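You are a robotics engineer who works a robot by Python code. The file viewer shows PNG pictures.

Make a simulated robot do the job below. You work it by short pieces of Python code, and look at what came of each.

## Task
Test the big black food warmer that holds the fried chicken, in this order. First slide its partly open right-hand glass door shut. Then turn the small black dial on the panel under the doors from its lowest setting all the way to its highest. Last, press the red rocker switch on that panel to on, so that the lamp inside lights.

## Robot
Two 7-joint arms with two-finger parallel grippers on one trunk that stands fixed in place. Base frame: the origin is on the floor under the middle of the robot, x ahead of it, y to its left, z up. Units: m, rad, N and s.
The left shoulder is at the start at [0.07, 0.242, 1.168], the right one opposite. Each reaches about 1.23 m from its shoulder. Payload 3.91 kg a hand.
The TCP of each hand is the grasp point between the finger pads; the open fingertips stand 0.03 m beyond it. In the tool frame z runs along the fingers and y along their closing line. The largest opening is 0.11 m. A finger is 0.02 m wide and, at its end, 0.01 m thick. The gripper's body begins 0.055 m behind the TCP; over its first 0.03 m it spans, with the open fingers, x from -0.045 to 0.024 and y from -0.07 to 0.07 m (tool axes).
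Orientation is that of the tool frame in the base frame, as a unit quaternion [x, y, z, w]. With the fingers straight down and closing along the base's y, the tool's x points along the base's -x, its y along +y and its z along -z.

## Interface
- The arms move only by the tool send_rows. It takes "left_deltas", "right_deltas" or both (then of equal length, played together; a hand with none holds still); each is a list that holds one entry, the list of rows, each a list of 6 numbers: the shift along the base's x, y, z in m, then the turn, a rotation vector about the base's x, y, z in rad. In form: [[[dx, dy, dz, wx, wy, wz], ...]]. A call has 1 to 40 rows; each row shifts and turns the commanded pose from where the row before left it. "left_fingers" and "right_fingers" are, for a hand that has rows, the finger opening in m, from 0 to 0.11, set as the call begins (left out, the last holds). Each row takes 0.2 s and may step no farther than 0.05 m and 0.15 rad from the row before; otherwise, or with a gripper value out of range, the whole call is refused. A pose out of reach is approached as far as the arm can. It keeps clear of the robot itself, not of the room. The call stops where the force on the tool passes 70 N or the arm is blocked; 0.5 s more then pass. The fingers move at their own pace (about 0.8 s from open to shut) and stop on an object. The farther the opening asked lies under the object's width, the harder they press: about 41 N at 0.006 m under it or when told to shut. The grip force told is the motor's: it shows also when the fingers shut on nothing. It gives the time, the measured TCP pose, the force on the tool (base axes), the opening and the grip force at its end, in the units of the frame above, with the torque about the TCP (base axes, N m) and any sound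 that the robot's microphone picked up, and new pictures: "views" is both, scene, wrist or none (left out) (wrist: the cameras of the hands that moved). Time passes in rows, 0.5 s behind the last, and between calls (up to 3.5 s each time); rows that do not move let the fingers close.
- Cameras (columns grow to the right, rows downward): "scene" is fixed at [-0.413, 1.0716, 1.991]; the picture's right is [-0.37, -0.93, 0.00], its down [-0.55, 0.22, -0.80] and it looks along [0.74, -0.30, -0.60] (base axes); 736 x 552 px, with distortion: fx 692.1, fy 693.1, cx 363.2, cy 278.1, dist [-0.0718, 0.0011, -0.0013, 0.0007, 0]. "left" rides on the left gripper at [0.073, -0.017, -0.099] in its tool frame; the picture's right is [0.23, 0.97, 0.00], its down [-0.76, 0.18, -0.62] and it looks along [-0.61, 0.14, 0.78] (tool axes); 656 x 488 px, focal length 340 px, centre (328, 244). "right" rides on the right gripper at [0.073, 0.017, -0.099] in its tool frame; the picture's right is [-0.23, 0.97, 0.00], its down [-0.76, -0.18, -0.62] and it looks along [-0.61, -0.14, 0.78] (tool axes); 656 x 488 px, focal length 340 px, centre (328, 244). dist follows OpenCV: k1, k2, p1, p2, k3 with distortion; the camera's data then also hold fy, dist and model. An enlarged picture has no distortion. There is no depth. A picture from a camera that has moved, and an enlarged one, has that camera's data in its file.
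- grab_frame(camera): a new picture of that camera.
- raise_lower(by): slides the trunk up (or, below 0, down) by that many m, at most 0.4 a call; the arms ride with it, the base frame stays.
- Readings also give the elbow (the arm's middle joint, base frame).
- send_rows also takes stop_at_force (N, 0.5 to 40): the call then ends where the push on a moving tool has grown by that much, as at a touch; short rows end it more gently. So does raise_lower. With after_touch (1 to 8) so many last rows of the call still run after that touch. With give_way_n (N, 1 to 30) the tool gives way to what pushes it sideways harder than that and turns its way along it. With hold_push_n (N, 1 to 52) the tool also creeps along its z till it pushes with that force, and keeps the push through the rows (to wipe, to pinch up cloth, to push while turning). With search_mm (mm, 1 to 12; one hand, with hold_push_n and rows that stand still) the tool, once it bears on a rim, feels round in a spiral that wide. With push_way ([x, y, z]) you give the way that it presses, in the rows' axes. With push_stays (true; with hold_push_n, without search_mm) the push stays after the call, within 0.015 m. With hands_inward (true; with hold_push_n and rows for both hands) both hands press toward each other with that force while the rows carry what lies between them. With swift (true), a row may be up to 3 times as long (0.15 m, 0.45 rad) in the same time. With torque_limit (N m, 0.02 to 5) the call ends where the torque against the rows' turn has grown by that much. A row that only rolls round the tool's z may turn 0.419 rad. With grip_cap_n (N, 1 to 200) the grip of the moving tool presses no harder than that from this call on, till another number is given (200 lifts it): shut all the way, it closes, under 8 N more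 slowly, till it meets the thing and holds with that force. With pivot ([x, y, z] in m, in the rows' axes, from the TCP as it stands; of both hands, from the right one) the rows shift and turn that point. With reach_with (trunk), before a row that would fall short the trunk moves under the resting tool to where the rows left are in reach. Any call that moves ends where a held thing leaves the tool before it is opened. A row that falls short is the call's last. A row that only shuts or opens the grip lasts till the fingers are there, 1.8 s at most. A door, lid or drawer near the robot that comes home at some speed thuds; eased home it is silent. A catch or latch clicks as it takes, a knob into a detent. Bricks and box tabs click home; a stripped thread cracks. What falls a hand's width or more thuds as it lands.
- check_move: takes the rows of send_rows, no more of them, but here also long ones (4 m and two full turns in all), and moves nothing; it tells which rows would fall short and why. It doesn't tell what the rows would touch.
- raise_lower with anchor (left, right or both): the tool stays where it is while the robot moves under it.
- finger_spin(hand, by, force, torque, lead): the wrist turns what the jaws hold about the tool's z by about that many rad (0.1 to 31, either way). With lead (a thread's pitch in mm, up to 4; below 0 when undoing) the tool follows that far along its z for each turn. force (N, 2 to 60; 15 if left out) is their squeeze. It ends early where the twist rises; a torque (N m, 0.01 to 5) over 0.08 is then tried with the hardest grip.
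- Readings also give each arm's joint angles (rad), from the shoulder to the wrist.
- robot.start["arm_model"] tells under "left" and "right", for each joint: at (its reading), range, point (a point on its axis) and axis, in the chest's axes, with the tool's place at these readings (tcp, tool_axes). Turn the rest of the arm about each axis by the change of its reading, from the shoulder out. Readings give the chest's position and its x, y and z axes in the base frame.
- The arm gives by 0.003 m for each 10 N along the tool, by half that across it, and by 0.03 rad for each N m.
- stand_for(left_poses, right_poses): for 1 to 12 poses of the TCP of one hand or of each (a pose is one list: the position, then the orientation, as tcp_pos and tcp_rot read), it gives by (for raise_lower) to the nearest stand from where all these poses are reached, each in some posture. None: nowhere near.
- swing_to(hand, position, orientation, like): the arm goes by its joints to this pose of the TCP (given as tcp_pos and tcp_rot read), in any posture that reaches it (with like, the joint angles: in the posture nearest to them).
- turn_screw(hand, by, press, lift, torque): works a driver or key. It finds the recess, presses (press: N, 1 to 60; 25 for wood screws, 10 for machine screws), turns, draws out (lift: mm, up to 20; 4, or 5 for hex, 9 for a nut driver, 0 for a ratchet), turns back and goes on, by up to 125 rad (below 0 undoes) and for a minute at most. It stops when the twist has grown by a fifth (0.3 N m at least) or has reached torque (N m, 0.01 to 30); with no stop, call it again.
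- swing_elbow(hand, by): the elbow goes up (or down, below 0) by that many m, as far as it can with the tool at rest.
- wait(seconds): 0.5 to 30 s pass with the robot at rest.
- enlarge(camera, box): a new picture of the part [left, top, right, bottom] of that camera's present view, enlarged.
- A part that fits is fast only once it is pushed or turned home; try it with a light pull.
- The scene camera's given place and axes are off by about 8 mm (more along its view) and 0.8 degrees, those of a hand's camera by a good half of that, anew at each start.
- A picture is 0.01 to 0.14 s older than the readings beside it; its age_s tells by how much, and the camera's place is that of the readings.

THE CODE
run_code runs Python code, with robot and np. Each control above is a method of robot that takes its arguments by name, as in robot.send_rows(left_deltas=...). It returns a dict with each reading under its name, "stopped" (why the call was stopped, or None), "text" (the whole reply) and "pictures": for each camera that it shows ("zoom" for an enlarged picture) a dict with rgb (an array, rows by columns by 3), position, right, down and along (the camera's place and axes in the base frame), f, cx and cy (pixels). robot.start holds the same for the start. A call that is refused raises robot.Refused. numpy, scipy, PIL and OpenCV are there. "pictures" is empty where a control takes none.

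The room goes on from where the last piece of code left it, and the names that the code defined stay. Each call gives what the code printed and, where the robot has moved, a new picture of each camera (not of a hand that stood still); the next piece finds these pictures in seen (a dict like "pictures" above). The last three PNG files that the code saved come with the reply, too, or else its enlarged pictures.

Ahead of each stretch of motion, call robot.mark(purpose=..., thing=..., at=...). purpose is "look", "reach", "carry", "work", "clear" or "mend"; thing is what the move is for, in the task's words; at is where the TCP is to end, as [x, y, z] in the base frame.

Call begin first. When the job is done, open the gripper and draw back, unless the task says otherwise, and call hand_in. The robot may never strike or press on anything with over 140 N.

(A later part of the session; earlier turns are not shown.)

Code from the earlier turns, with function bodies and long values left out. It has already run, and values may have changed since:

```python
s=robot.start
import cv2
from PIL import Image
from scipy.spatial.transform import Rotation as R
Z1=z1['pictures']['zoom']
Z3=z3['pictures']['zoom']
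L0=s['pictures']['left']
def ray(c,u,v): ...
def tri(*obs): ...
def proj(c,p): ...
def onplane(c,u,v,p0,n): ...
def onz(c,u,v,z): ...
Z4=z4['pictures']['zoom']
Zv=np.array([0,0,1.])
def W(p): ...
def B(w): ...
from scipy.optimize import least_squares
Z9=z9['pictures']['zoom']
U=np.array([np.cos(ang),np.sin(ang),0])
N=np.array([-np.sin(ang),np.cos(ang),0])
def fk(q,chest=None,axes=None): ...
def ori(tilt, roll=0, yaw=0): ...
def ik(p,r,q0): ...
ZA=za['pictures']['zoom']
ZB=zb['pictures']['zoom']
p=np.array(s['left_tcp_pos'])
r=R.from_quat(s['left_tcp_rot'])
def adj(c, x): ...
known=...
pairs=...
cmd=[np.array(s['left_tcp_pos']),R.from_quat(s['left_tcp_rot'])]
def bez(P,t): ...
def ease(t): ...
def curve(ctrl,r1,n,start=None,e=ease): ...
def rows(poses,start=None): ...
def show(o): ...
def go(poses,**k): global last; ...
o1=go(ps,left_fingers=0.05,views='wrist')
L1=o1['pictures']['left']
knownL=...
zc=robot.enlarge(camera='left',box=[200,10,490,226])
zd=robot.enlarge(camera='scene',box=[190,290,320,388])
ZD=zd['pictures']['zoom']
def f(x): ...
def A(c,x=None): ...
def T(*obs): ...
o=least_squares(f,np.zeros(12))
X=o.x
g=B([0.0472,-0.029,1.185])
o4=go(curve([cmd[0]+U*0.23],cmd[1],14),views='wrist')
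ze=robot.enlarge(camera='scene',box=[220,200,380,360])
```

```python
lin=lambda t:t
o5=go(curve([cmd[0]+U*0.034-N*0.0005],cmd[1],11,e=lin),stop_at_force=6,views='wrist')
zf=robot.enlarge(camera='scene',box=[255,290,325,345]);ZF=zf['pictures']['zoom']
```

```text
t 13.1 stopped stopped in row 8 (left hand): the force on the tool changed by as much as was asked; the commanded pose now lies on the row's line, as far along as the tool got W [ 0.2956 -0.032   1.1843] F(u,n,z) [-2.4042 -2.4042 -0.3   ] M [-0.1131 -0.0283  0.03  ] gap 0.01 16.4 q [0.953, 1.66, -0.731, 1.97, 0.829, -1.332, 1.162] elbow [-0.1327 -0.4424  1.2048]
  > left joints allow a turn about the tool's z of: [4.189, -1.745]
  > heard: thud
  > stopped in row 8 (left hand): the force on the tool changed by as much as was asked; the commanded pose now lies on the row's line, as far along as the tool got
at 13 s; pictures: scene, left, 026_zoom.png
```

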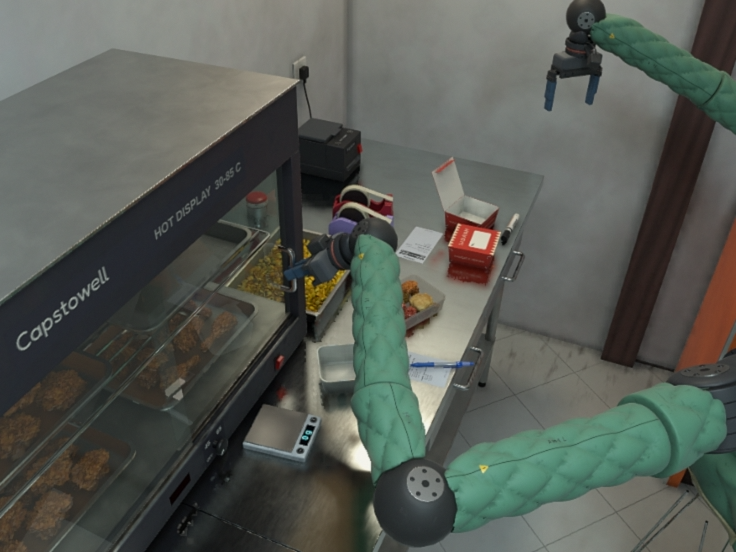

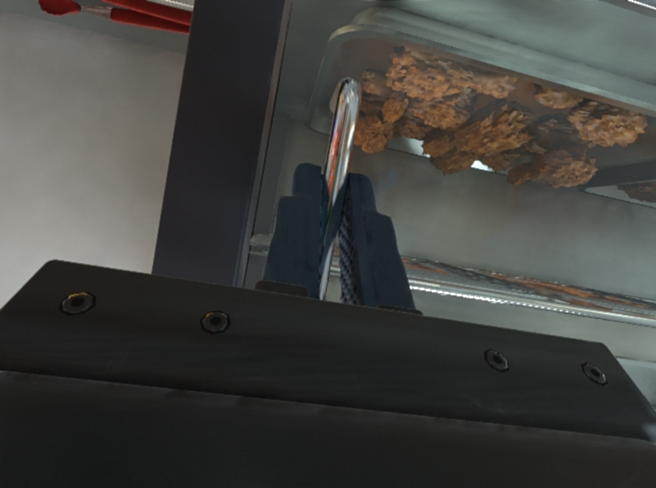

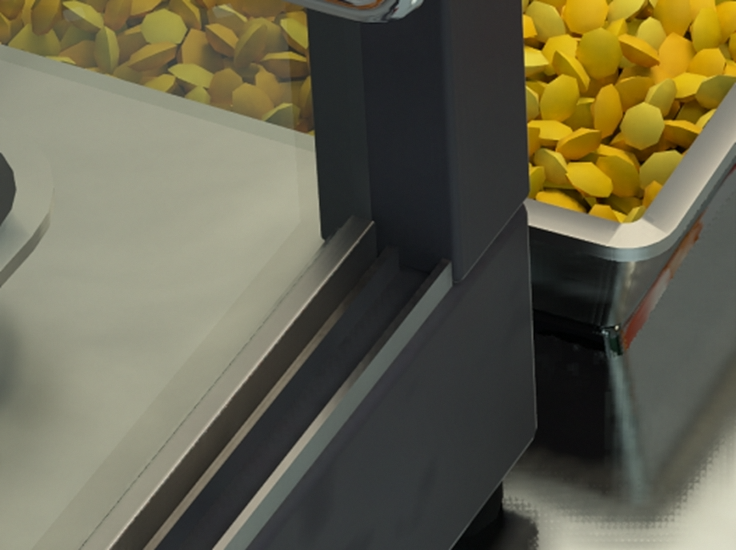

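```python
c=A(Z9);pp=B([0,-0.006,0])
for nm,uv in [('stem base',(372,292)),('45',(279,300)),('65',(417,119)),('OFF',(306,454)),('plate tl',(208,313))]: print(nm,W(onplane(c,*uv,pp,N)))
print('85',W(onplane(A(Z3),582,135,pp,N)),'65',W(onplane(A(Z3),626,152,pp,N)))
sb=onplane(c,372,292,pp,N)
print('head',W(onplane(c,452,322,sb,U)),W(onz(c,452,322,sb[2])))
def box(x,y,z): return np.array([[a,b,c] for a in x for b in y for c in z])
def parts(gap):
    h=gap/2
    return {'tips':box((-.01,.01),(-h-.01,h+.01),(.03,0)),'fing':box((-.01,.01),(-h-.016,h+.016),(0.003,-.055)),'body':box((-.024,.024),(-.07,.07),(-.055,-.11)),'motor':box((-.045,-.024),(-.025,.025),(-.055,-.1)),'cam':box((.05,.1),(-.04,.006),(-.085,-.135))}
def dialpose(D,t,ro,off=(-0.002,0,0.0215)):
    r=ori(t,ro);return (B(D)-r.apply(off),r)
D=np.array([-0.012,-0.022,0.983])
for t in (50,55):
  for ro in (-55,-50,0,40,45):
    P,r=dialpose(D,t,ro);out=[]
    for k,v in parts(0.046).items():
        w=np.array([W(P+r.apply(x)) for x in v]);out.append('%s z%.3f n%.3f'%(k,w[:,2].min(),w[:,1].max()))
    print(t,ro,out)
P,r=dialpose(D,55,-55)
pre=P-N*0.055+Zv*0.025
ps=curve([cmd[0]-N*0.12+Zv*0.02,B([0.08,-0.16,1.09]),pre],r,17)
chk=ps+[(P,r)]+[dialpose(D,55,a) for a in np.linspace(-45,45,10)]
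print(robot.check_move(left_deltas=[rows(chk)])['text'])
rw=np.array(rows(ps));print(np.linalg.norm(rw[:,:3],axis=1).max(),np.linalg.norm(rw[:,3:],axis=1).max())
for p_,r_ in ps[:6]: print(W(p_+r_.apply([0,0,0.03])))
zg=robot.enlarge(camera='left',box=[200,20,400,170])
```

```text
stem base [-0.0103 -0.006   0.9787]
45 [-0.0313 -0.006   1.    ]
65 [ 0.0068 -0.006   1.0007]
OFF [-0.0316 -0.006   0.9642]
plate tl [-0.047  -0.006   1.0143]
85 [ 0.0069 -0.006   0.9651] 65 [ 0.0069 -0.006   1.0024]
head [-0.0103 -0.0205  0.9788] [-0.0103 -0.0205  0.9787]
50 -55 ['tips z0.948 n-0.010', 'fing z0.955 n-0.028', 'body z0.950 n-0.054', 'motor z1.004 n-0.038', 'cam z0.987 n-0.130']
50 -50 ['tips z0.949 n-0.010', 'fing z0.957 n-0.028', 'body z0.956 n-0.054', 'motor z1.011 n-0.038', 'cam z0.989 n-0.130']
50 0 ['tips z0.969 n-0.010', 'fing z0.989 n-0.028', 'body z1.025 n-0.054', 'motor z1.056 n-0.038', 'cam z0.999 n-0.130']
50 40 ['tips z0.951 n-0.010', 'fing z0.963 n-0.028', 'body z0.970 n-0.054', 'motor z1.023 n-0.038', 'cam z0.970 n-0.130']
50 45 ['tips z0.950 n-0.010', 'fing z0.960 n-0.028', 'body z0.963 n-0.054', 'motor z1.017 n-0.038', 'cam z0.966 n-0.130']
55 -55 ['tips z0.948 n-0.011', 'fing z0.956 n-0.026', 'body z0.953 n-0.048', 'motor z1.006 n-0.031', 'cam z0.995 n-0.126']
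55 -50 ['tips z0.949 n-0.011', 'fing z0.958 n-0.026', 'body z0.960 n-0.048', 'motor z1.012 n-0.031', 'cam z0.997 n-0.126']
55 0 ['tips z0.969 n-0.011', 'fing z0.991 n-0.026', 'body z1.031 n-0.048', 'motor z1.058 n-0.031', 'cam z1.012 n-0.126']
55 40 ['tips z0.951 n-0.011', 'fing z0.964 n-0.026', 'body z0.975 n-0.048', 'motor z1.025 n-0.031', 'cam z0.979 n-0.126']
55 45 ['tips z0.950 n-0.011', 'fing z0.961 n-0.026', 'body z0.967 n-0.048', 'motor z1.019 n-0.031', 'cam z0.975 n-0.126']
every row is in reach
0.041809245148111074 0.0897503157075065
[ 0.2956 -0.011   1.1676]
[ 0.2953 -0.0209  1.1685]
[ 0.293  -0.0353  1.1688]
[ 0.2866 -0.0521  1.1672]
[ 0.2747 -0.0695  1.1625]
[ 0.2563 -0.0854  1.1541]
at 13 s; pictures: scene, 029_zoom.png
```

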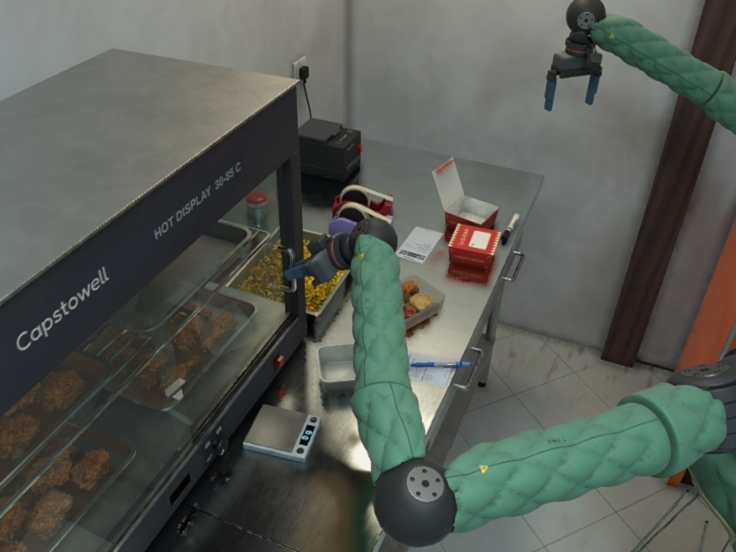

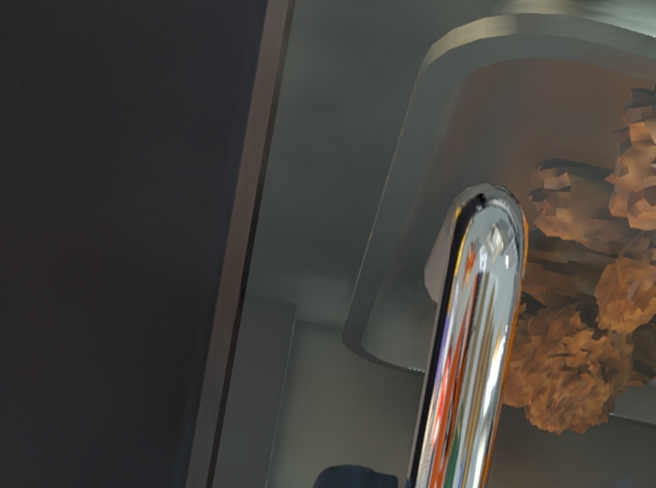

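```python
robot.mark(purpose='clear',thing='handle of the right-hand glass door',at=cmd[0].tolist())
o6=go([tuple(cmd)],left_fingers=0.034)
P,r=dialpose(D,55,-54)
pre=P-N*0.055+Zv*0.025
robot.mark(purpose='reach',thing='small black dial',at=P.tolist())
ps=curve([cmd[0]-N*0.12+Zv*0.02,B([0.08,-0.16,1.10]),pre],r,17)
o7=go(ps,views='wrist');L7=o7['pictures']['left']
uv=proj(A(L7),B(D));print(uv)
zh=robot.enlarge(camera='left',box=[int(uv[0]-100),int(uv[1]-75),int(uv[0]+100),int(uv[1]+75)]);ZH=zh['pictures']['zoom']
zi=robot.enlarge(camera='scene',box=[180,400,320,505]);ZI=zi['pictures']['zoom']
```

```text
t 14.0 stopped None W [ 0.2967 -0.0303  1.1873] F(u,n,z) [-0.0707 -0.6364  0.6   ] M [ 0.0071  0.0212 -0.01  ] gap 0.0338 0.0 q [0.953, 1.658, -0.728, 1.967, 0.831, -1.333, 1.159] elbow [-0.1336 -0.4396  1.2047]
  > left joints allow a turn about the tool's z of: [4.189, -1.745]
t 18.0 stopped None W [-0.0243 -0.0912  1.0207] F(u,n,z) [-0.4243  0.5657  0.4   ] M [-0.0071 -0.0071 -0.01  ] gap 0.0338 0.0 q [1.676, 2.189, -1.693, 1.721, 2.274, -0.693, 0.251] elbow [-0.2737 -0.6946  1.1351]
  > left joints allow a turn about the tool's z of: [3.491, -3.142]
[356.6338 222.9298]
at 18 s; pictures: scene, left, 033_zoom.png, 034_zoom.png
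```

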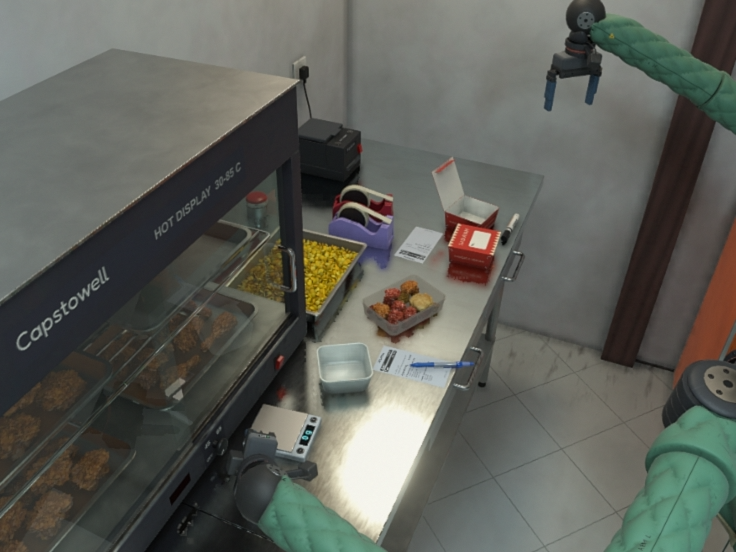

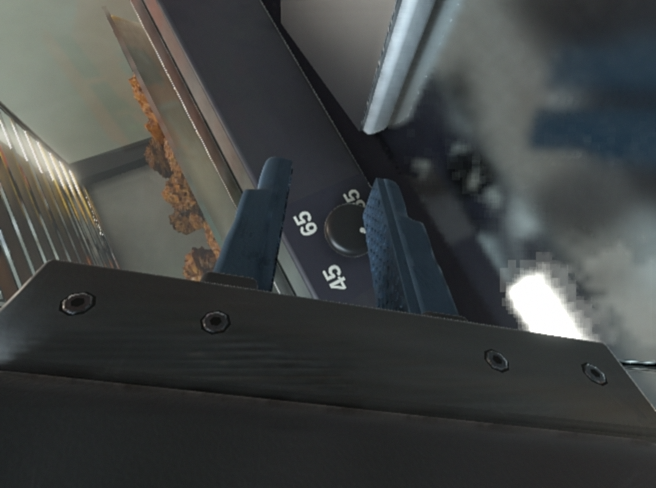

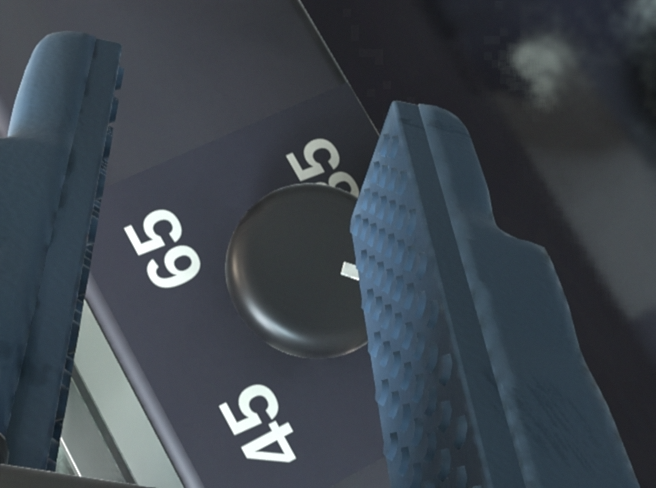

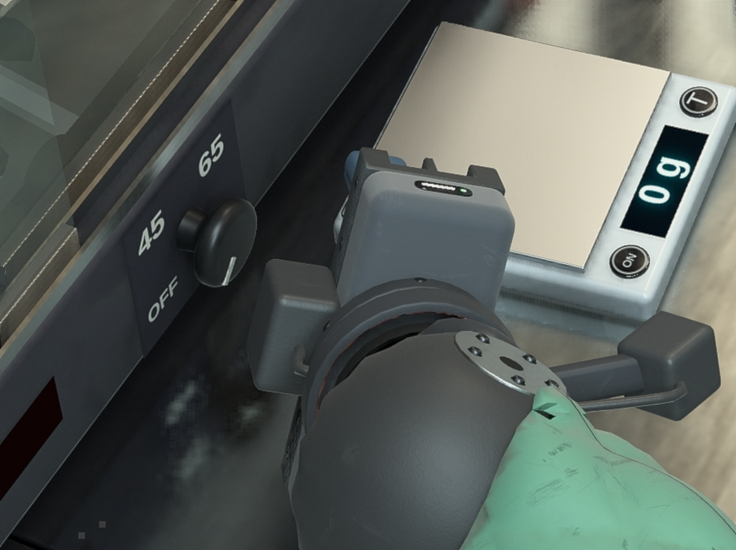

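```python
pairs.update({'65b':((ZI,211,155),(ZH,163,248)),'45b':((ZI,151,233),(ZH,257,424)),'head':((ZI,226,243),(ZH,314,270)),'markin':((ZI,233,258),(ZH,343,269)),'65c':((Z3,626,152),(ZH,163,248))})
o=least_squares(f,X);X=o.x;print(X,o.fun[-16:])
for k,v in pairs.items(): print(k,T(*v))
Dw=T(*pairs['head'])[0]
for uv in [(226,262),(316,183),(322,358),(250,328),(252,207)]:
    q=W(onplane(A(ZH),*uv,B(Dw),N));print(q-Dw,np.linalg.norm(q-Dw))
print('panel bottom',W(onplane(A(ZH),340,68,B([0,-0.005,0]),N)))
def overlay(c,o,name):
    im=np.array(c['rgb']).copy();P=np.array(o['left_tcp_pos']);r=R.from_quat(o['left_tcp_rot'])
    for (k,v),col in zip(parts(o['left_finger_gap']).items(),[(255,0,0),(255,128,0),(0,255,0),(255,255,0),(0,255,255)]):
        uv=[tuple(int(round(a)) for a in proj(A(c),P+r.apply(x))) for x in v]
        for i in range(8):
            for b in (1,2,4):
                if not i&b: cv2.line(im,uv[i],uv[i|b],col,1)
    Image.fromarray(im).save(name)
overlay(ZI,o7,'a.png');overlay(ZD,o1,'b.png')
```

```text
[ 0.0006  0.0011  0.0013  0.0013  0.008  -0.0102 -0.0028  0.      0.0014
 -0.003   0.0017  0.0048] [ 0.3284  0.1714 -0.0745  0.8448  1.2066 -0.5132 -0.6015  0.8986 -0.4447
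 -0.6915 -0.9154  0.3352 -0.3774 -0.0871 -0.0315  0.509 ]
switch (array([ 0.2249, -0.0151,  0.9896]), [0.0002, 0.0002])
rail (array([0.0789, 0.0137, 1.0357]), [0.0001, 0.0001])
T (array([ 0.1377, -0.135 ,  0.9569]), [0.0001, 0.0001])
sc1 (array([ 0.1325, -0.0263,  0.9568]), [0.0006, 0.0006])
sc2 (array([ 0.033 , -0.0419,  0.9599]), [0.0009, 0.0009])
65 (array([ 0.0056, -0.0073,  1.006 ]), [0.0004, 0.0004])
mark (array([-0.0202, -0.0282,  0.981 ]), [0.0005, 0.0005])
post (array([ 0.3289, -0.0065,  1.0291]), [0.0007, 0.0007])
pen (array([ 0.3701, -0.2511,  0.9469]), [0.0003, 0.0003])
paper (array([ 0.4135, -0.1743,  0.9385]), [0.0005, 0.0005])
paper2 (array([ 0.3303, -0.1826,  0.9423]), [0.0007, 0.0007])
65b (array([ 0.0044, -0.0084,  1.0068]), [0.0003, 0.0003])
45b (array([-0.0336, -0.0084,  1.0068]), [0.0003, 0.0003])
head (array([-0.0151, -0.025 ,  0.9888]), [0.0001, 0.0001])
markin (array([-0.0178, -0.0293,  0.9858]), [0.0, 0.0])
65c (array([ 0.005 , -0.0064,  1.0059]), [0.0004, 0.0004])
[0.0081 0.     0.0136] 0.015822777879676682
[ 0.0142  0.     -0.0086] 0.01657561156800565
[-0.0144  0.      0.0068] 0.01590107132213186
[-0.0041  0.      0.0155] 0.016075510516053697
[0.0151 0.     0.0044] 0.015736824159486087
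panel bottom [ 0.0241 -0.005   0.9538]
at 18 s; pictures: a.png, b.png
```

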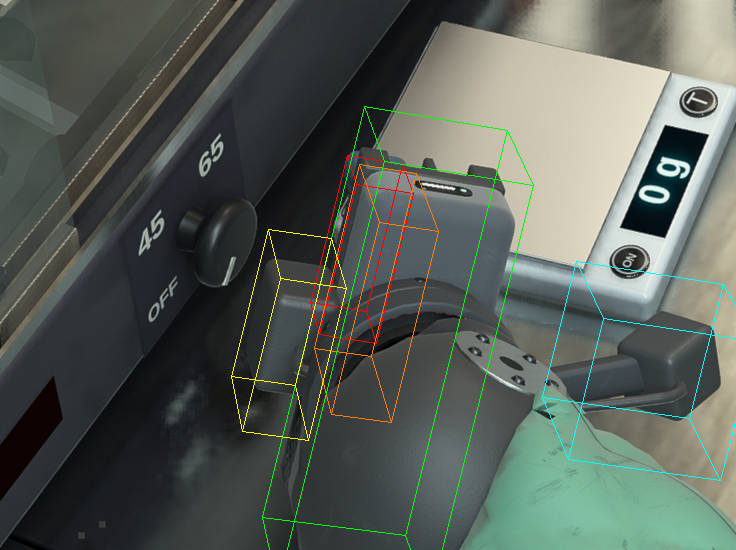

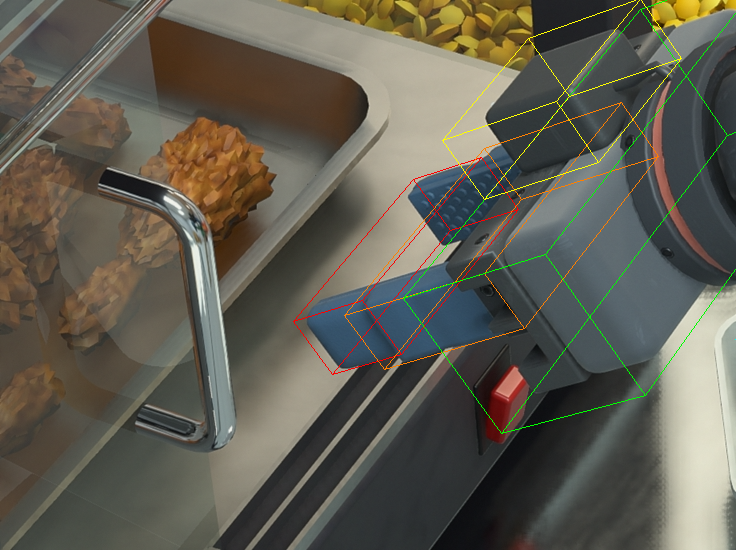

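```python
_r0=R.from_quat(s['left_tcp_rot']);camp=_r0.inv().apply(L0['position']-np.array(s['left_tcp_pos']))
camR=_r0.inv()*R.from_matrix(np.array([L0['right'],L0['down'],L0['along']]).T)
def pose_of(c):
    r=R.from_matrix(np.array([c['right'],c['down'],c['along']]).T)*camR.inv();return [c['position']-r.apply(camp),r]
now=pose_of(ZH);print(W(now[0]),W(cmd[0]),(now[1]*cmd[1].inv()).as_rotvec())
cmd[:]=now
D=np.array([-0.015,-0.025,0.9885])
P,r=dialpose(D,55,-56)
robot.mark(purpose='reach',thing='small black dial',at=P.tolist())
o8=go(curve([P-N*0.02+Zv*0.004,P],r,7),left_fingers=0.046,views='wrist');print(W(P))
zj=robot.enlarge(camera='left',box=[230,120,450,285]);ZJ=zj['pictures']['zoom']
zk=robot.enlarge(camera='scene',box=[170,405,280,488]);ZK=zk['pictures']['zoom']
print(W(pose_of(ZJ)[0]))
```

```text
[-0.0234 -0.0913  1.0223] [-0.0253 -0.091   1.0177] [ 0.0007  0.0029 -0.0024]
t 19.9 stopped None W [-0.0284 -0.0348  0.9947] F(u,n,z) [-1.1314  0.5657 -0.1   ] M [ 0.0071 -0.0071  0.    ] gap 0.0458 0.0 q [1.772, 2.098, -1.784, 1.574, 2.344, -0.709, 0.164] elbow [-0.2575 -0.644   1.1144]
  > left joints allow a turn about the tool's z of: [3.316, -3.142]
[-0.0286 -0.039   0.9977]
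[-0.0282 -0.0358  0.9976]
at 20 s; pictures: scene, left, 037_zoom.png, 038_zoom.png
```

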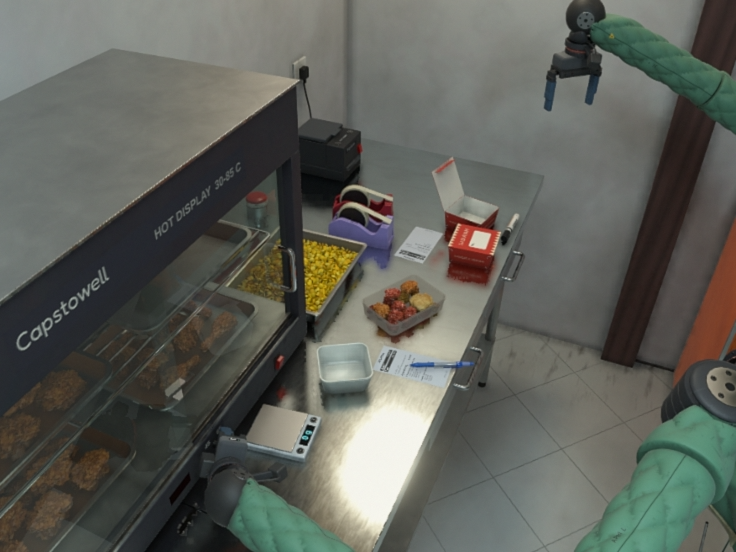

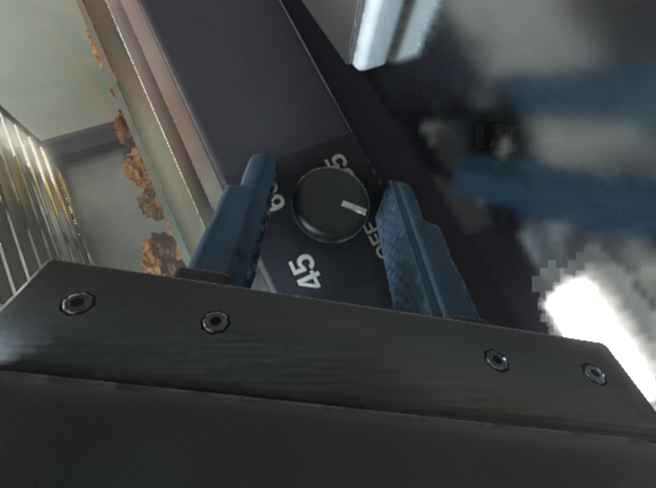

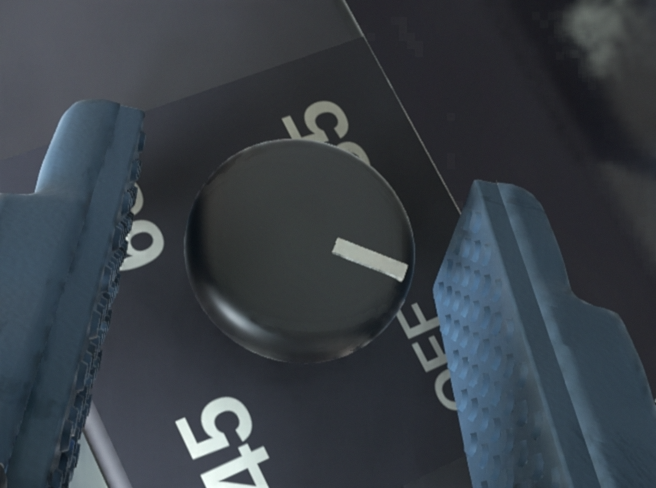

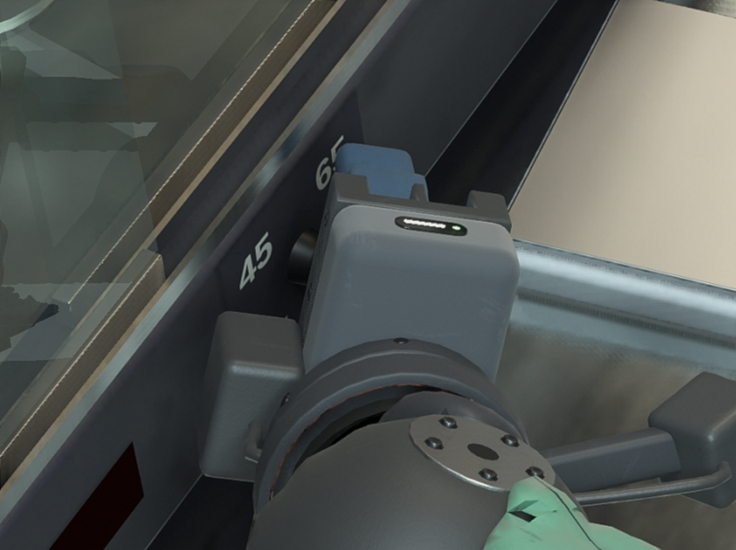

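```python
now=pose_of(ZJ)
print((now[1]*cmd[1].inv()).as_rotvec())
for obs in [((ZJ,300,251),(ZI,226,243)),((ZJ,300,251),(ZH,314,270),(ZI,226,243))]:
    w,e=T(*obs);print(w,e,now[1].inv().apply(B(w)-now[0]))
print('45',T((ZJ,224,445),(ZK,256,262)))
pts=np.array([W(onplane(A(ZJ),*uv,B(D),N)) for uv in [(185,243),(414,250),(298,139),(306,362),(214,175),(218,325),(385,325),(381,173)]])[:,[0,2]]
o=least_squares(lambda x:np.linalg.norm(pts-x[:2],axis=1)-x[2],[D[0],D[2],0.016]);print(o.x,o.fun)
def markang(c,a,b):
    d=W(onplane(A(c),*b,B([0,-0.031,0]),N))-W(onplane(A(c),*a,B([0,-0.031,0]),N));return np.degrees(np.arctan2(d[0],d[2]))
print(markang(ZJ,(335,245),(405,273)))
for y in (0.023,-0.023):
    for x in (0.01,-0.01): 
        q=now[0]+now[1].apply([x,y,0.03]);print(x,y,proj(A(ZJ),q),W(q))
```

```text
[-0.0017 -0.0064 -0.001 ]
[-0.0158 -0.0254  0.9895] [0.0002, 0.0002] [ 0.0001 -0.0001  0.0181]
[-0.0154 -0.0252  0.9891] [0.0005, 0.0004, 0.0001] [0.0002 0.     0.0187]
45 (array([-0.0338, -0.0088,  1.0068]), [0.0003, 0.0003])
[-0.0154  0.9886  0.0159] [-0.0001 -0.0002  0.0001  0.0003 -0.0005  0.0003 -0.0005  0.0005]
-134.4179034154457
0.01 0.023 [473.224  176.9327] [-0.0157 -0.0266  0.9617]
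-0.01 0.023 [430.0388 291.209 ] [-0.0253 -0.0103  0.9681]
0.01 -0.023 [148.6572 109.824 ] [ 0.0098 -0.0268  1.    ]
-0.01 -0.023 [130.4536 234.7182] [ 0.0002 -0.0104  1.0064]
at 20 s; pictures: none, as the robot has not moved
```

```python
cmd[:]=now
D=np.array([-0.0154,-0.0252,0.9888])
robot.mark(purpose='work',thing='small black dial, turn toward its highest setting',at=dialpose(D,55,44)[0].tolist())
o9=go([(cmd[0]-N*0.002,cmd[1])]*4,left_fingers=0.0,grip_cap_n=18)
def turn(deg,n=16):
    w=np.ones(n);w[0]=w[-1]=0.3;w[1]=w[-2]=0.7;a=np.cumsum(w)/w.sum()*np.radians(deg);C=B(D)
    return [(C+R.from_rotvec(N*x).apply(cmd[0]-C),R.from_rotvec(N*x)*cmd[1]) for x in a]
if 0.027<o9['left_finger_gap']<0.035:
    o10=go(turn(100),torque_limit=0.6,views='wrist')
    zl=robot.enlarge(camera='left',box=[230,120,450,285]);ZL=zl['pictures']['zoom']
    zm=robot.enlarge(camera='scene',box=[160,380,340,515]);ZM=zm['pictures']['zoom']
    print(W(pose_of(ZL)[0]),W(cmd[0]))
```

```text
t 21.0 stopped None W [-0.0307 -0.0406  0.9955] F(u,n,z) [ 0.2121 -1.6263  0.7   ] M [ 0.1131  0.0283 -0.02  ] gap 0.0316 16.3 q [1.766, 2.103, -1.782, 1.58, 2.342, -0.709, 0.168] elbow [-0.2575 -0.6469  1.1155]
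  > left joints allow a turn about the tool's z of: [3.316, -3.142]
t 24.7 stopped None W [-0.0059 -0.0387  0.9978] F(u,n,z) [-3.7477  4.4548  2.    ] M [ 0.099   0.0707 -0.03  ] gap 0.0318 16.2 q [0.888, 1.92, -1.204, 1.861, 0.721, -1.335, 0.791] elbow [-0.1958 -0.5318  1.2745]
  > left joints allow a turn about the tool's z of: [4.712, -2.269]
[-0.0052 -0.0398  0.9971] [-0.0045 -0.0378  0.9999]
at 25 s; pictures: scene, left, 042_zoom.png, 043_zoom.png
```

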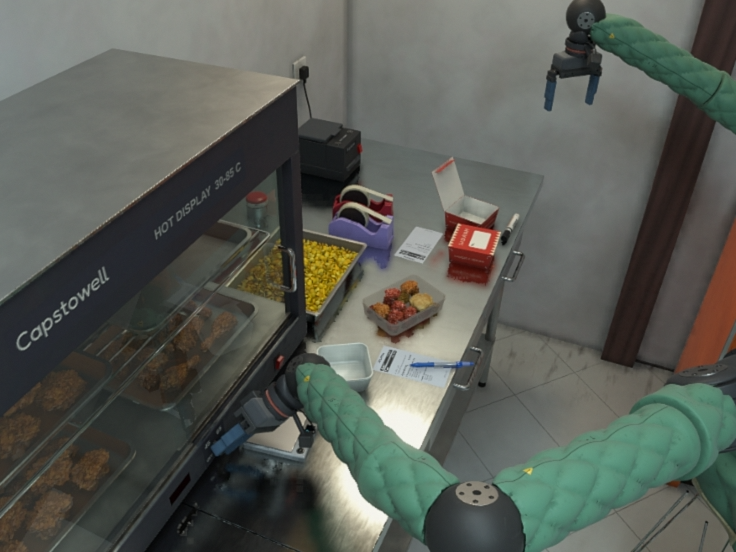

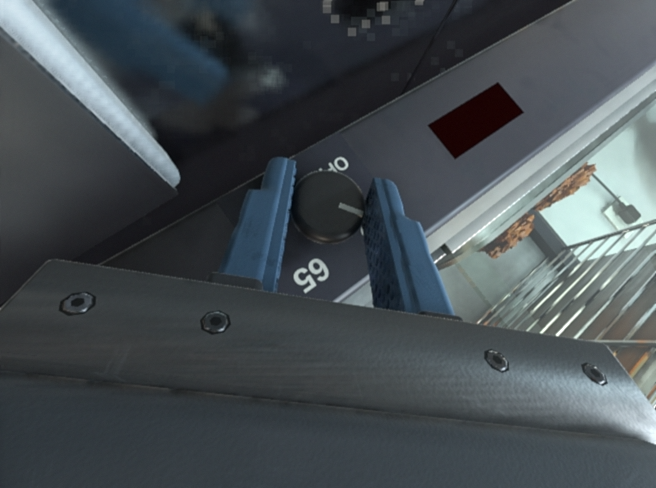

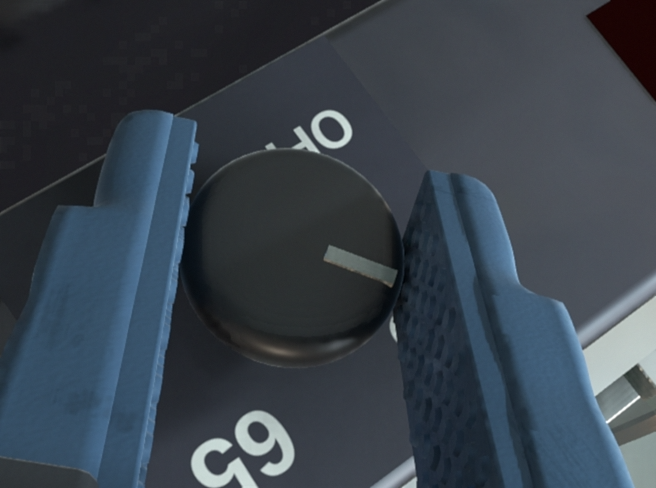

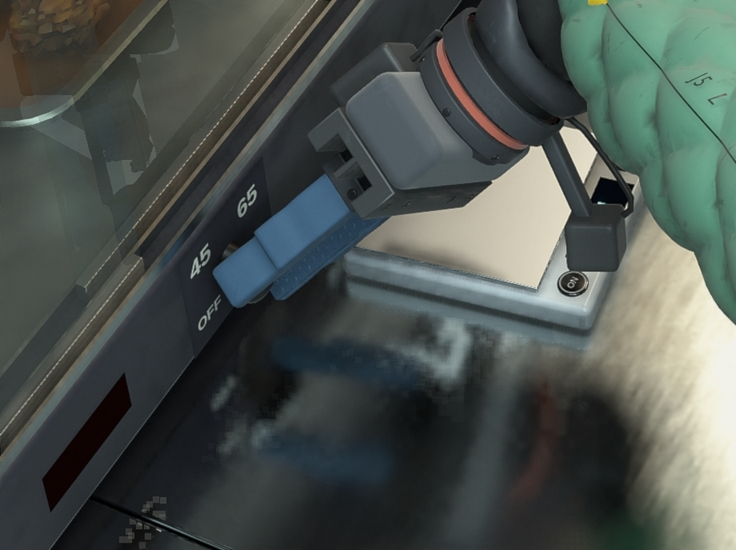

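```python
print(markang(ZL,(326,253),(395,279)))
robot.mark(purpose='work',thing='small black dial, second stroke toward its highest setting',at=cmd[0].tolist())
o11=go([tuple(cmd)]*2+turn(-100,14),left_fingers=0.045,views='wrist')
o12=go([tuple(cmd)],left_fingers=0.0)
if 0.027<o12['left_finger_gap']<0.035 and np.linalg.norm(o12['left_ft_force'])<12:
    o13=go(turn(100),torque_limit=0.6,views='wrist')
    zl=robot.enlarge(camera='left',box=[230,120,450,285]);ZL2=zl['pictures']['zoom']
    print(W(pose_of(ZL2)[0]),W(cmd[0]))
```

```text
-35.58685466130611
t 29.3 stopped None W [-0.0286 -0.0408  0.9942] F(u,n,z) [ 0.3536  0.0707 -1.    ] M [-0.0141  0.      0.02  ] gap 0.0457 0.1 q [1.714, 2.101, -1.766, 1.587, 2.389, -0.684, 0.136] elbow [-0.2608 -0.6467  1.1231]
  > left joints allow a turn about the tool's z of: [3.316, -3.142]
t 30.6 stopped None W [-0.0281 -0.0407  0.9944] F(u,n,z) [0.3536 3.0406 1.1   ] M [ 0.0566 -0.     -0.09  ] gap 0.0316 17.0 q [1.712, 2.1, -1.765, 1.587, 2.388, -0.686, 0.14] elbow [-0.2605 -0.6463  1.1275]
  > left joints allow a turn about the tool's z of: [3.316, -3.142]
t 34.3 stopped None W [-0.008  -0.0391  0.9969] F(u,n,z) [-5.5861 -1.2021 -0.5   ] M [0.0636 0.0778 0.19  ] gap 0.0316 16.8 q [0.808, 1.93, -1.157, 1.861, 0.731, -1.316, 0.82] elbow [-0.1931 -0.529   1.29  ]
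  > left joints allow a turn about the tool's z of: [4.712, -2.269]
[-0.0076 -0.041   0.9959] [-0.0045 -0.0378  0.9999]
at 34 s; pictures: scene, 048_zoom.png
```

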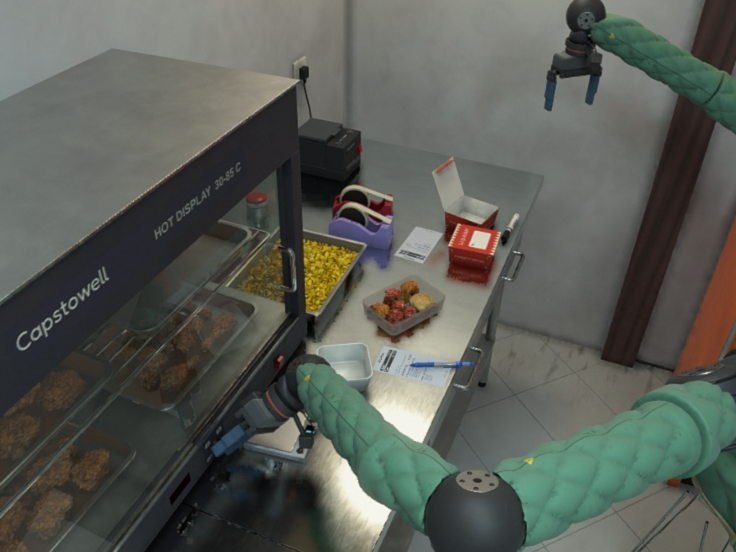

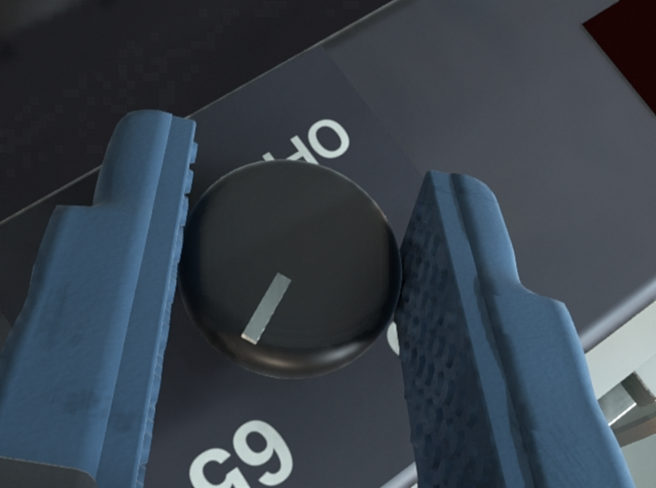

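```python
a=markang(ZL2,(284,277),(249,341));print(a)
robot.mark(purpose='work',thing='small black dial, last stroke to its highest setting',at=cmd[0].tolist())
back=turn(-88,13)
back=[(p_+(N*0.0015+Zv*0.0015)*(i+1)/13,r_) for i,(p_,r_) in enumerate(back)]
o14=go([tuple(cmd)]*2+back,left_fingers=0.045)
o15=go([tuple(cmd)],left_fingers=0.0)
cmd[:]=pose_of(robot.grab_frame(camera='left')['pictures']['left']);print(W(cmd[0]))
def turn_steps(st):
    C=B(D);return [(C+R.from_rotvec(N*x).apply(cmd[0]-C),R.from_rotvec(N*x)*cmd[1]) for x in np.radians(np.cumsum(st))]
if 0.027<o15['left_finger_gap']<0.035 and np.linalg.norm(o15['left_ft_force'])<12:
    r_before=cmd[1]
    o16=go(turn_steps([2,5,7,7,7,7,7,7,6,5,4,3]+[2]*9),torque_limit=0.25,views='wrist')
    print(np.degrees((cmd[1]*r_before.inv()).as_rotvec()@N))
    zl=robot.enlarge(camera='left',box=[230,120,450,285]);ZL3=zl['pictures']['zoom']
    print(W(pose_of(ZL3)[0]),W(cmd[0]))
```

```text
63.539147382208874
t 38.2 stopped None W [-0.0268 -0.0384  0.9995] F(u,n,z) [ 0.2121 -0.0707  0.2   ] M [-0.0495 -0.0212 -0.02  ] gap 0.0449 0.0 q [1.494, 2.08, -1.637, 1.625, 2.231, -0.635, 0.222] elbow [-0.2596 -0.6381  1.1835]
  > left joints allow a turn about the tool's z of: [3.316, -3.142]
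t 39.6 stopped None W [-0.0261 -0.0395  0.9972] F(u,n,z) [-1.2728 -2.8284  0.5   ] M [ 0.0283  0.0141 -0.02  ] gap 0.0318 16.3 q [1.501, 2.08, -1.644, 1.623, 2.238, -0.635, 0.215] elbow [-0.2589 -0.6374  1.183 ]
  > left joints allow a turn about the tool's z of: [3.316, -3.142]
[-0.0251 -0.0395  0.9986]
t 43.4 stopped stopped in row 17 (left hand): the torque grew by the amount asked; the commanded pose is now the measured one W [-0.0099 -0.0389  1.0016] F(u,n,z) [ 0.9192  1.3435 -0.8   ] M [-0.0849 -0.0283 -0.17  ] gap 0.0318 16.8 q [0.819, 1.99, -1.161, 1.838, 0.941, -1.096, 0.846] elbow [-0.1988 -0.5518  1.3093]
  > left joints allow a turn about the tool's z of: [5.061, -2.269]
  > stopped in row 17 (left hand): the torque grew by the amount asked; the commanded pose is now the measured one
72.91473511263865
[-0.0086 -0.039   0.999 ] [-0.0099 -0.0389  1.0016]
at 43 s; pictures: scene, left, 054_zoom.png
```

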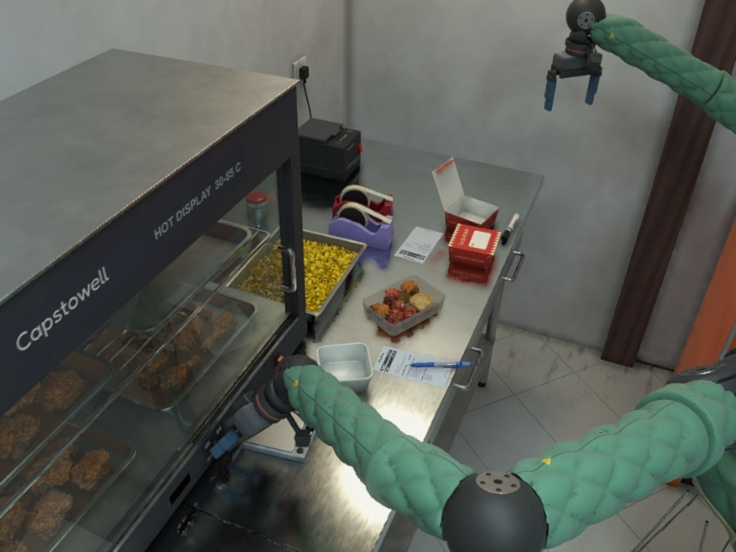

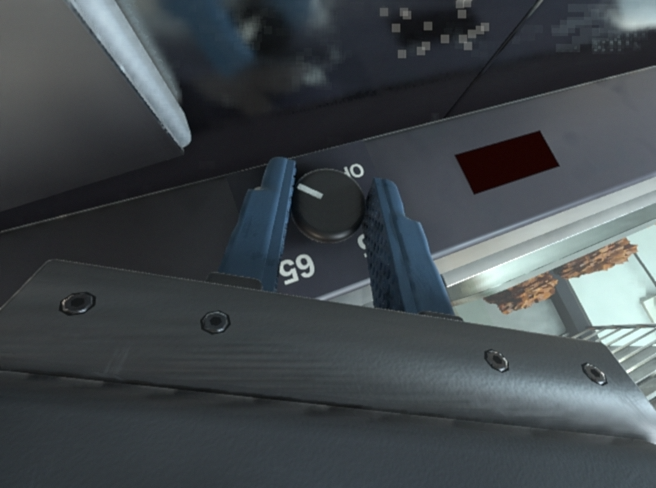

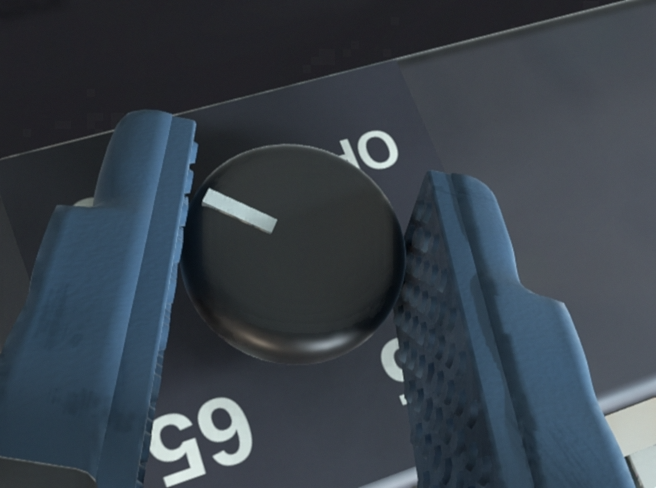

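```python
print('mark',markang(ZL3,(275,227),(206,195)))
for a_,b_ in [((Z4,327,248),(Z3,100,307)),((Z4,341,367),(Z3,197,172)),((Z4,520,352),(Z3,68,90))]: print('tub',T(a_,b_))
im=Image.fromarray(np.array(ZD['rgb'])).crop((440,320,580,470)).resize((700,750),Image.LANCZOS);im.save('a.png')
im=Image.fromarray(np.array(Z3['rgb'])).crop((190,280,290,360)).resize((700,560),Image.LANCZOS);im.save('b.png')
```

```text
mark 133.85719053025915
tub (array([ 0.297 , -0.0688,  0.9894]), [0.0, 0.0])
tub (array([ 0.2148, -0.1181,  0.9871]), [0.0003, 0.0003])
tub (array([ 0.2637, -0.2038,  0.9899]), [0.0012, 0.0012])
at 43 s; pictures: a.png, b.png
```

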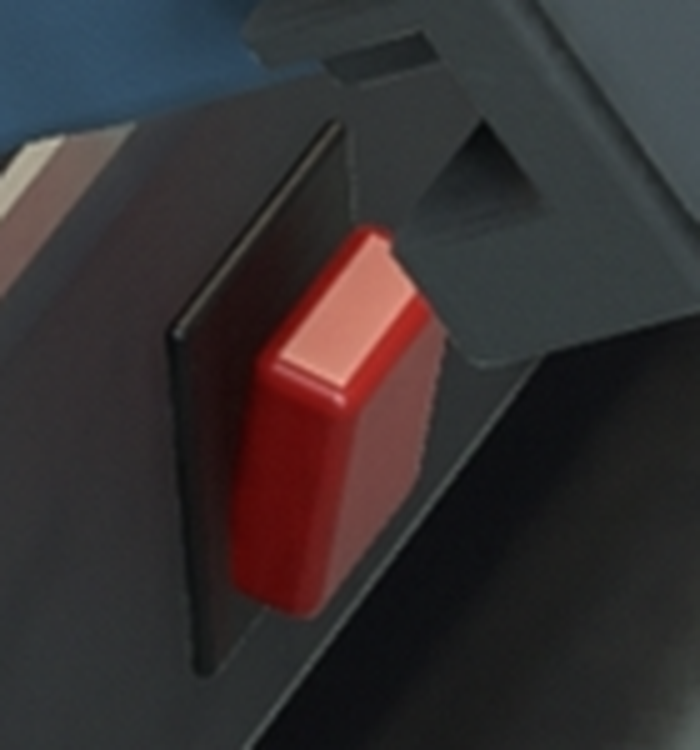

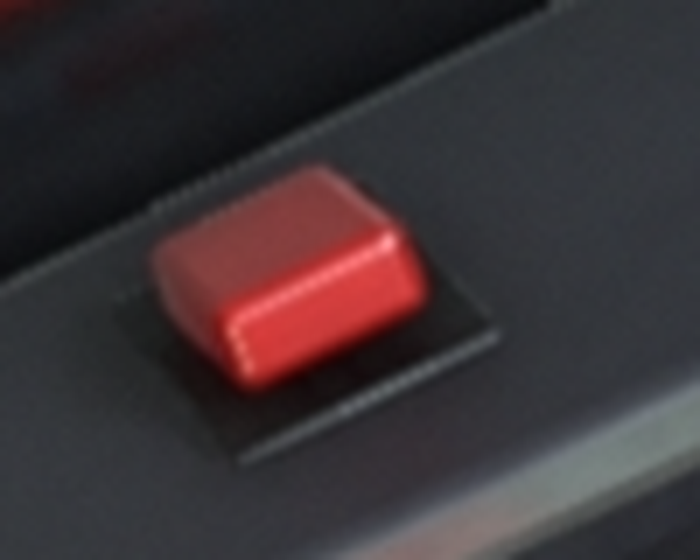

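```python
print(T((ZD,509,400),(Z3,246,314.3)),T((ZD,502.4,442.4),(Z3,235.7,304)))
cmd[:]=pose_of(ZL3)
out=cmd[0]-N*0.028+Zv*0.026+U*0.012
robot.mark(purpose='clear',thing='small black dial',at=out.tolist())
o17=go([tuple(cmd)]*2+curve([out],cmd[1],3),left_fingers=0.045,views='wrist')
zn=robot.enlarge(camera='left',box=[230,100,450,265]);ZN=zn['pictures']['zoom']
rs=ori(55);edge=np.array([-0.009,0,0.029])
def presspose(w): return B(w)-rs.apply(edge)
robot.mark(purpose='reach',thing='red rocker switch',at=presspose([0.224,-0.02,0.996]).tolist())
pre=presspose([0.224,-0.045,1.018])
o18=go(curve([presspose([0.12,-0.07,1.04]),pre],rs,11),left_fingers=0.0,views='wrist')
uv=proj(A(o18['pictures']['left']),B([0.224,-0.016,0.989]));print(uv)
zo=robot.enlarge(camera='left',box=[int(uv[0]-80),int(uv[1]-60),int(uv[0]+80),int(uv[1]+60)]);ZO=zo['pictures']['zoom']
zp=robot.enlarge(camera='scene',box=[240,310,360,400]);ZP=zp['pictures']['zoom']
```

```text
(array([ 0.2176, -0.019 ,  0.9993]), [0.0005, 0.0005]) (array([ 0.2172, -0.015 ,  0.9763]), [0.0004, 0.0004])
t 45.0 stopped None W [ 0.0034 -0.0648  1.0266] F(u,n,z) [-0.2121 -0.9192 -0.2   ] M [-0.0354 -0.0071 -0.01  ] gap 0.0448 0.1 q [0.827, 2.033, -1.131, 1.911, 0.962, -1.14, 0.855] elbow [-0.2095 -0.5684  1.3241]
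  > left joints allow a turn about the tool's z of: [4.712, -2.269]
t 47.6 stopped None W [ 0.2225 -0.0688  1.0373] F(u,n,z) [ 0.6364 -0.2121  0.6   ] M [-0.0283  0.      0.05  ] gap 0.0001 31.3 q [0.935, 1.815, -0.995, 1.977, 1.131, -1.159, 1.131] elbow [-0.1759 -0.4941  1.2468]
  > left joints allow a turn about the tool's z of: [4.189, -1.92]
[322.6011 181.3447]
at 48 s; pictures: scene, left, 057_zoom.png, 059_zoom.png, 060_zoom.png
```

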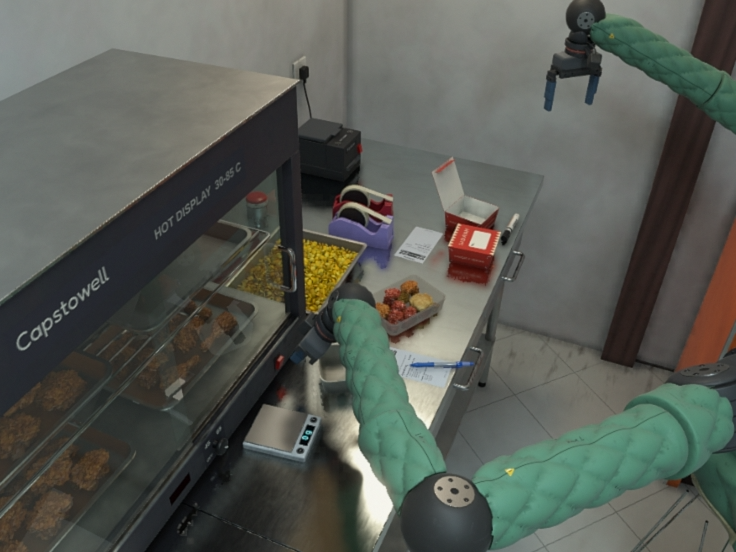

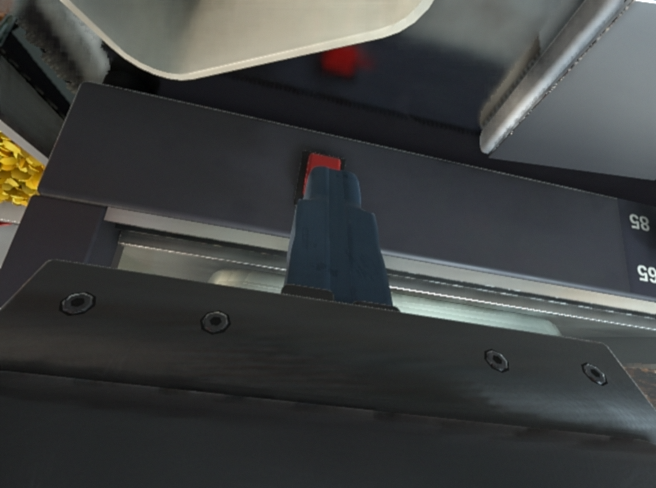

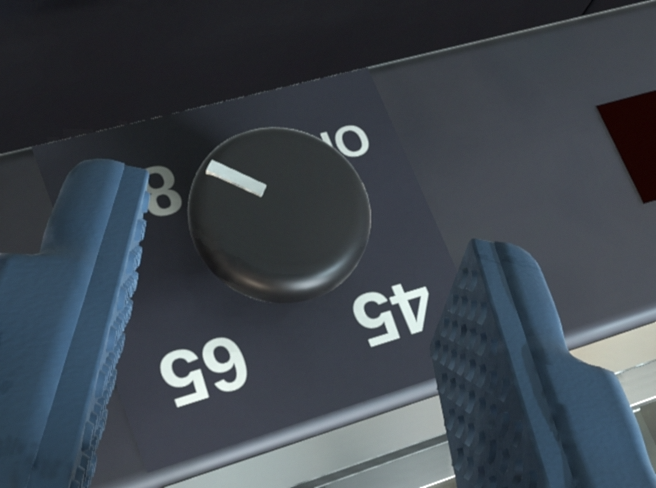

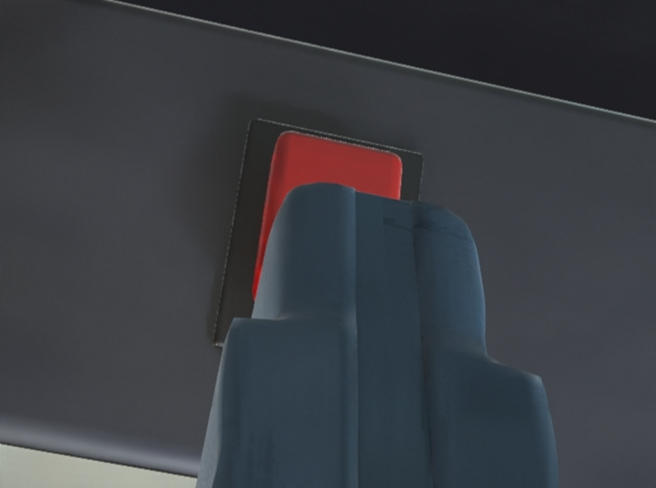

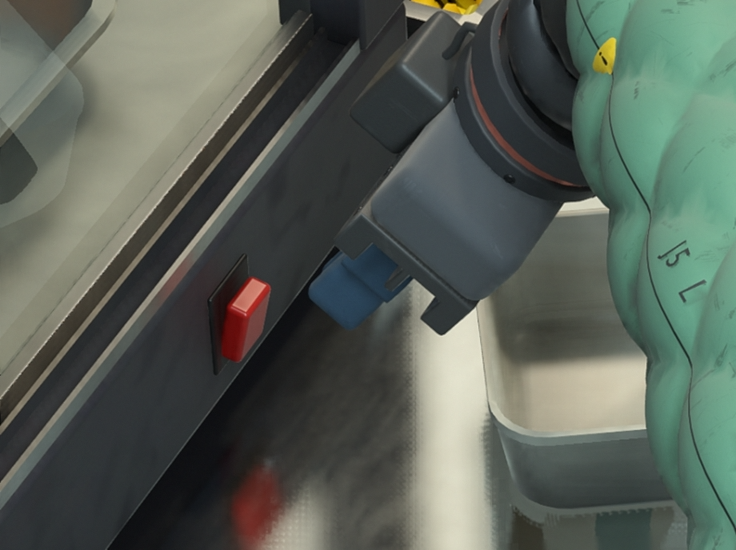

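```python
print('mark',markang(ZN,(265,190),(209,166)))
print('plate BL',T((ZP,215,374),(ZO,423,154)),'plate TR',T((ZP,246,255),(ZO,215,344)),'rock BL',T((ZP,238,362),(ZO,400,156)))
for uv in [(252,119),(423,154),(215,344)]: print(W(onplane(A(ZO),*uv,B([0,-0.008,0]),N)))
for uv in [(282,133),(400,156)]: print(W(onplane(A(ZO),*uv,B([0,-0.015,0]),N)))
now=pose_of(ZO);print(W(now[0]),W(cmd[0]),W(now[0]+now[1].apply(edge)),(now[1]*cmd[1].inv()).as_rotvec())
P=presspose([0.224,-0.013,0.996])
for k,v in parts(0).items():
    w=np.array([W(P+rs.apply(x)) for x in v]);print(k,w.min(0),w.max(0))
```

```text
mark 131.6140284514568
plate BL (array([ 0.2126, -0.0084,  0.9693]), [0.0015, 0.0015]) plate TR (array([ 0.2375, -0.0087,  1.0041]), [0.0011, 0.0011]) rock BL (array([ 0.2168, -0.0153,  0.9743]), [0.0013, 0.0013])
[ 0.2369 -0.008   0.9678]
[ 0.2116 -0.008   0.9675]
[ 0.2368 -0.008   1.0029]
[ 0.2327 -0.015   0.9732]
[ 0.2161 -0.015   0.9729]
[ 0.2243 -0.0695  1.0357] [ 0.224  -0.069   1.0366] [ 0.2242 -0.0455  1.017 ] [-0.0046  0.0017  0.0038]
tips [ 0.214  -0.0452  0.9843] [ 0.234  -0.0116  1.0203]
fing [ 0.208  -0.0767  1.0064] [ 0.24   -0.0271  1.0654]
body [ 0.154  -0.1198  1.0459] [ 0.294  -0.0489  1.1185]
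motor [ 0.199  -0.0747  1.0734] [ 0.249  -0.0317  1.1223]
cam [ 0.218  -0.1964  1.0269] [ 0.264  -0.1267  1.0965]
at 48 s; pictures: none, as the robot has not moved
```

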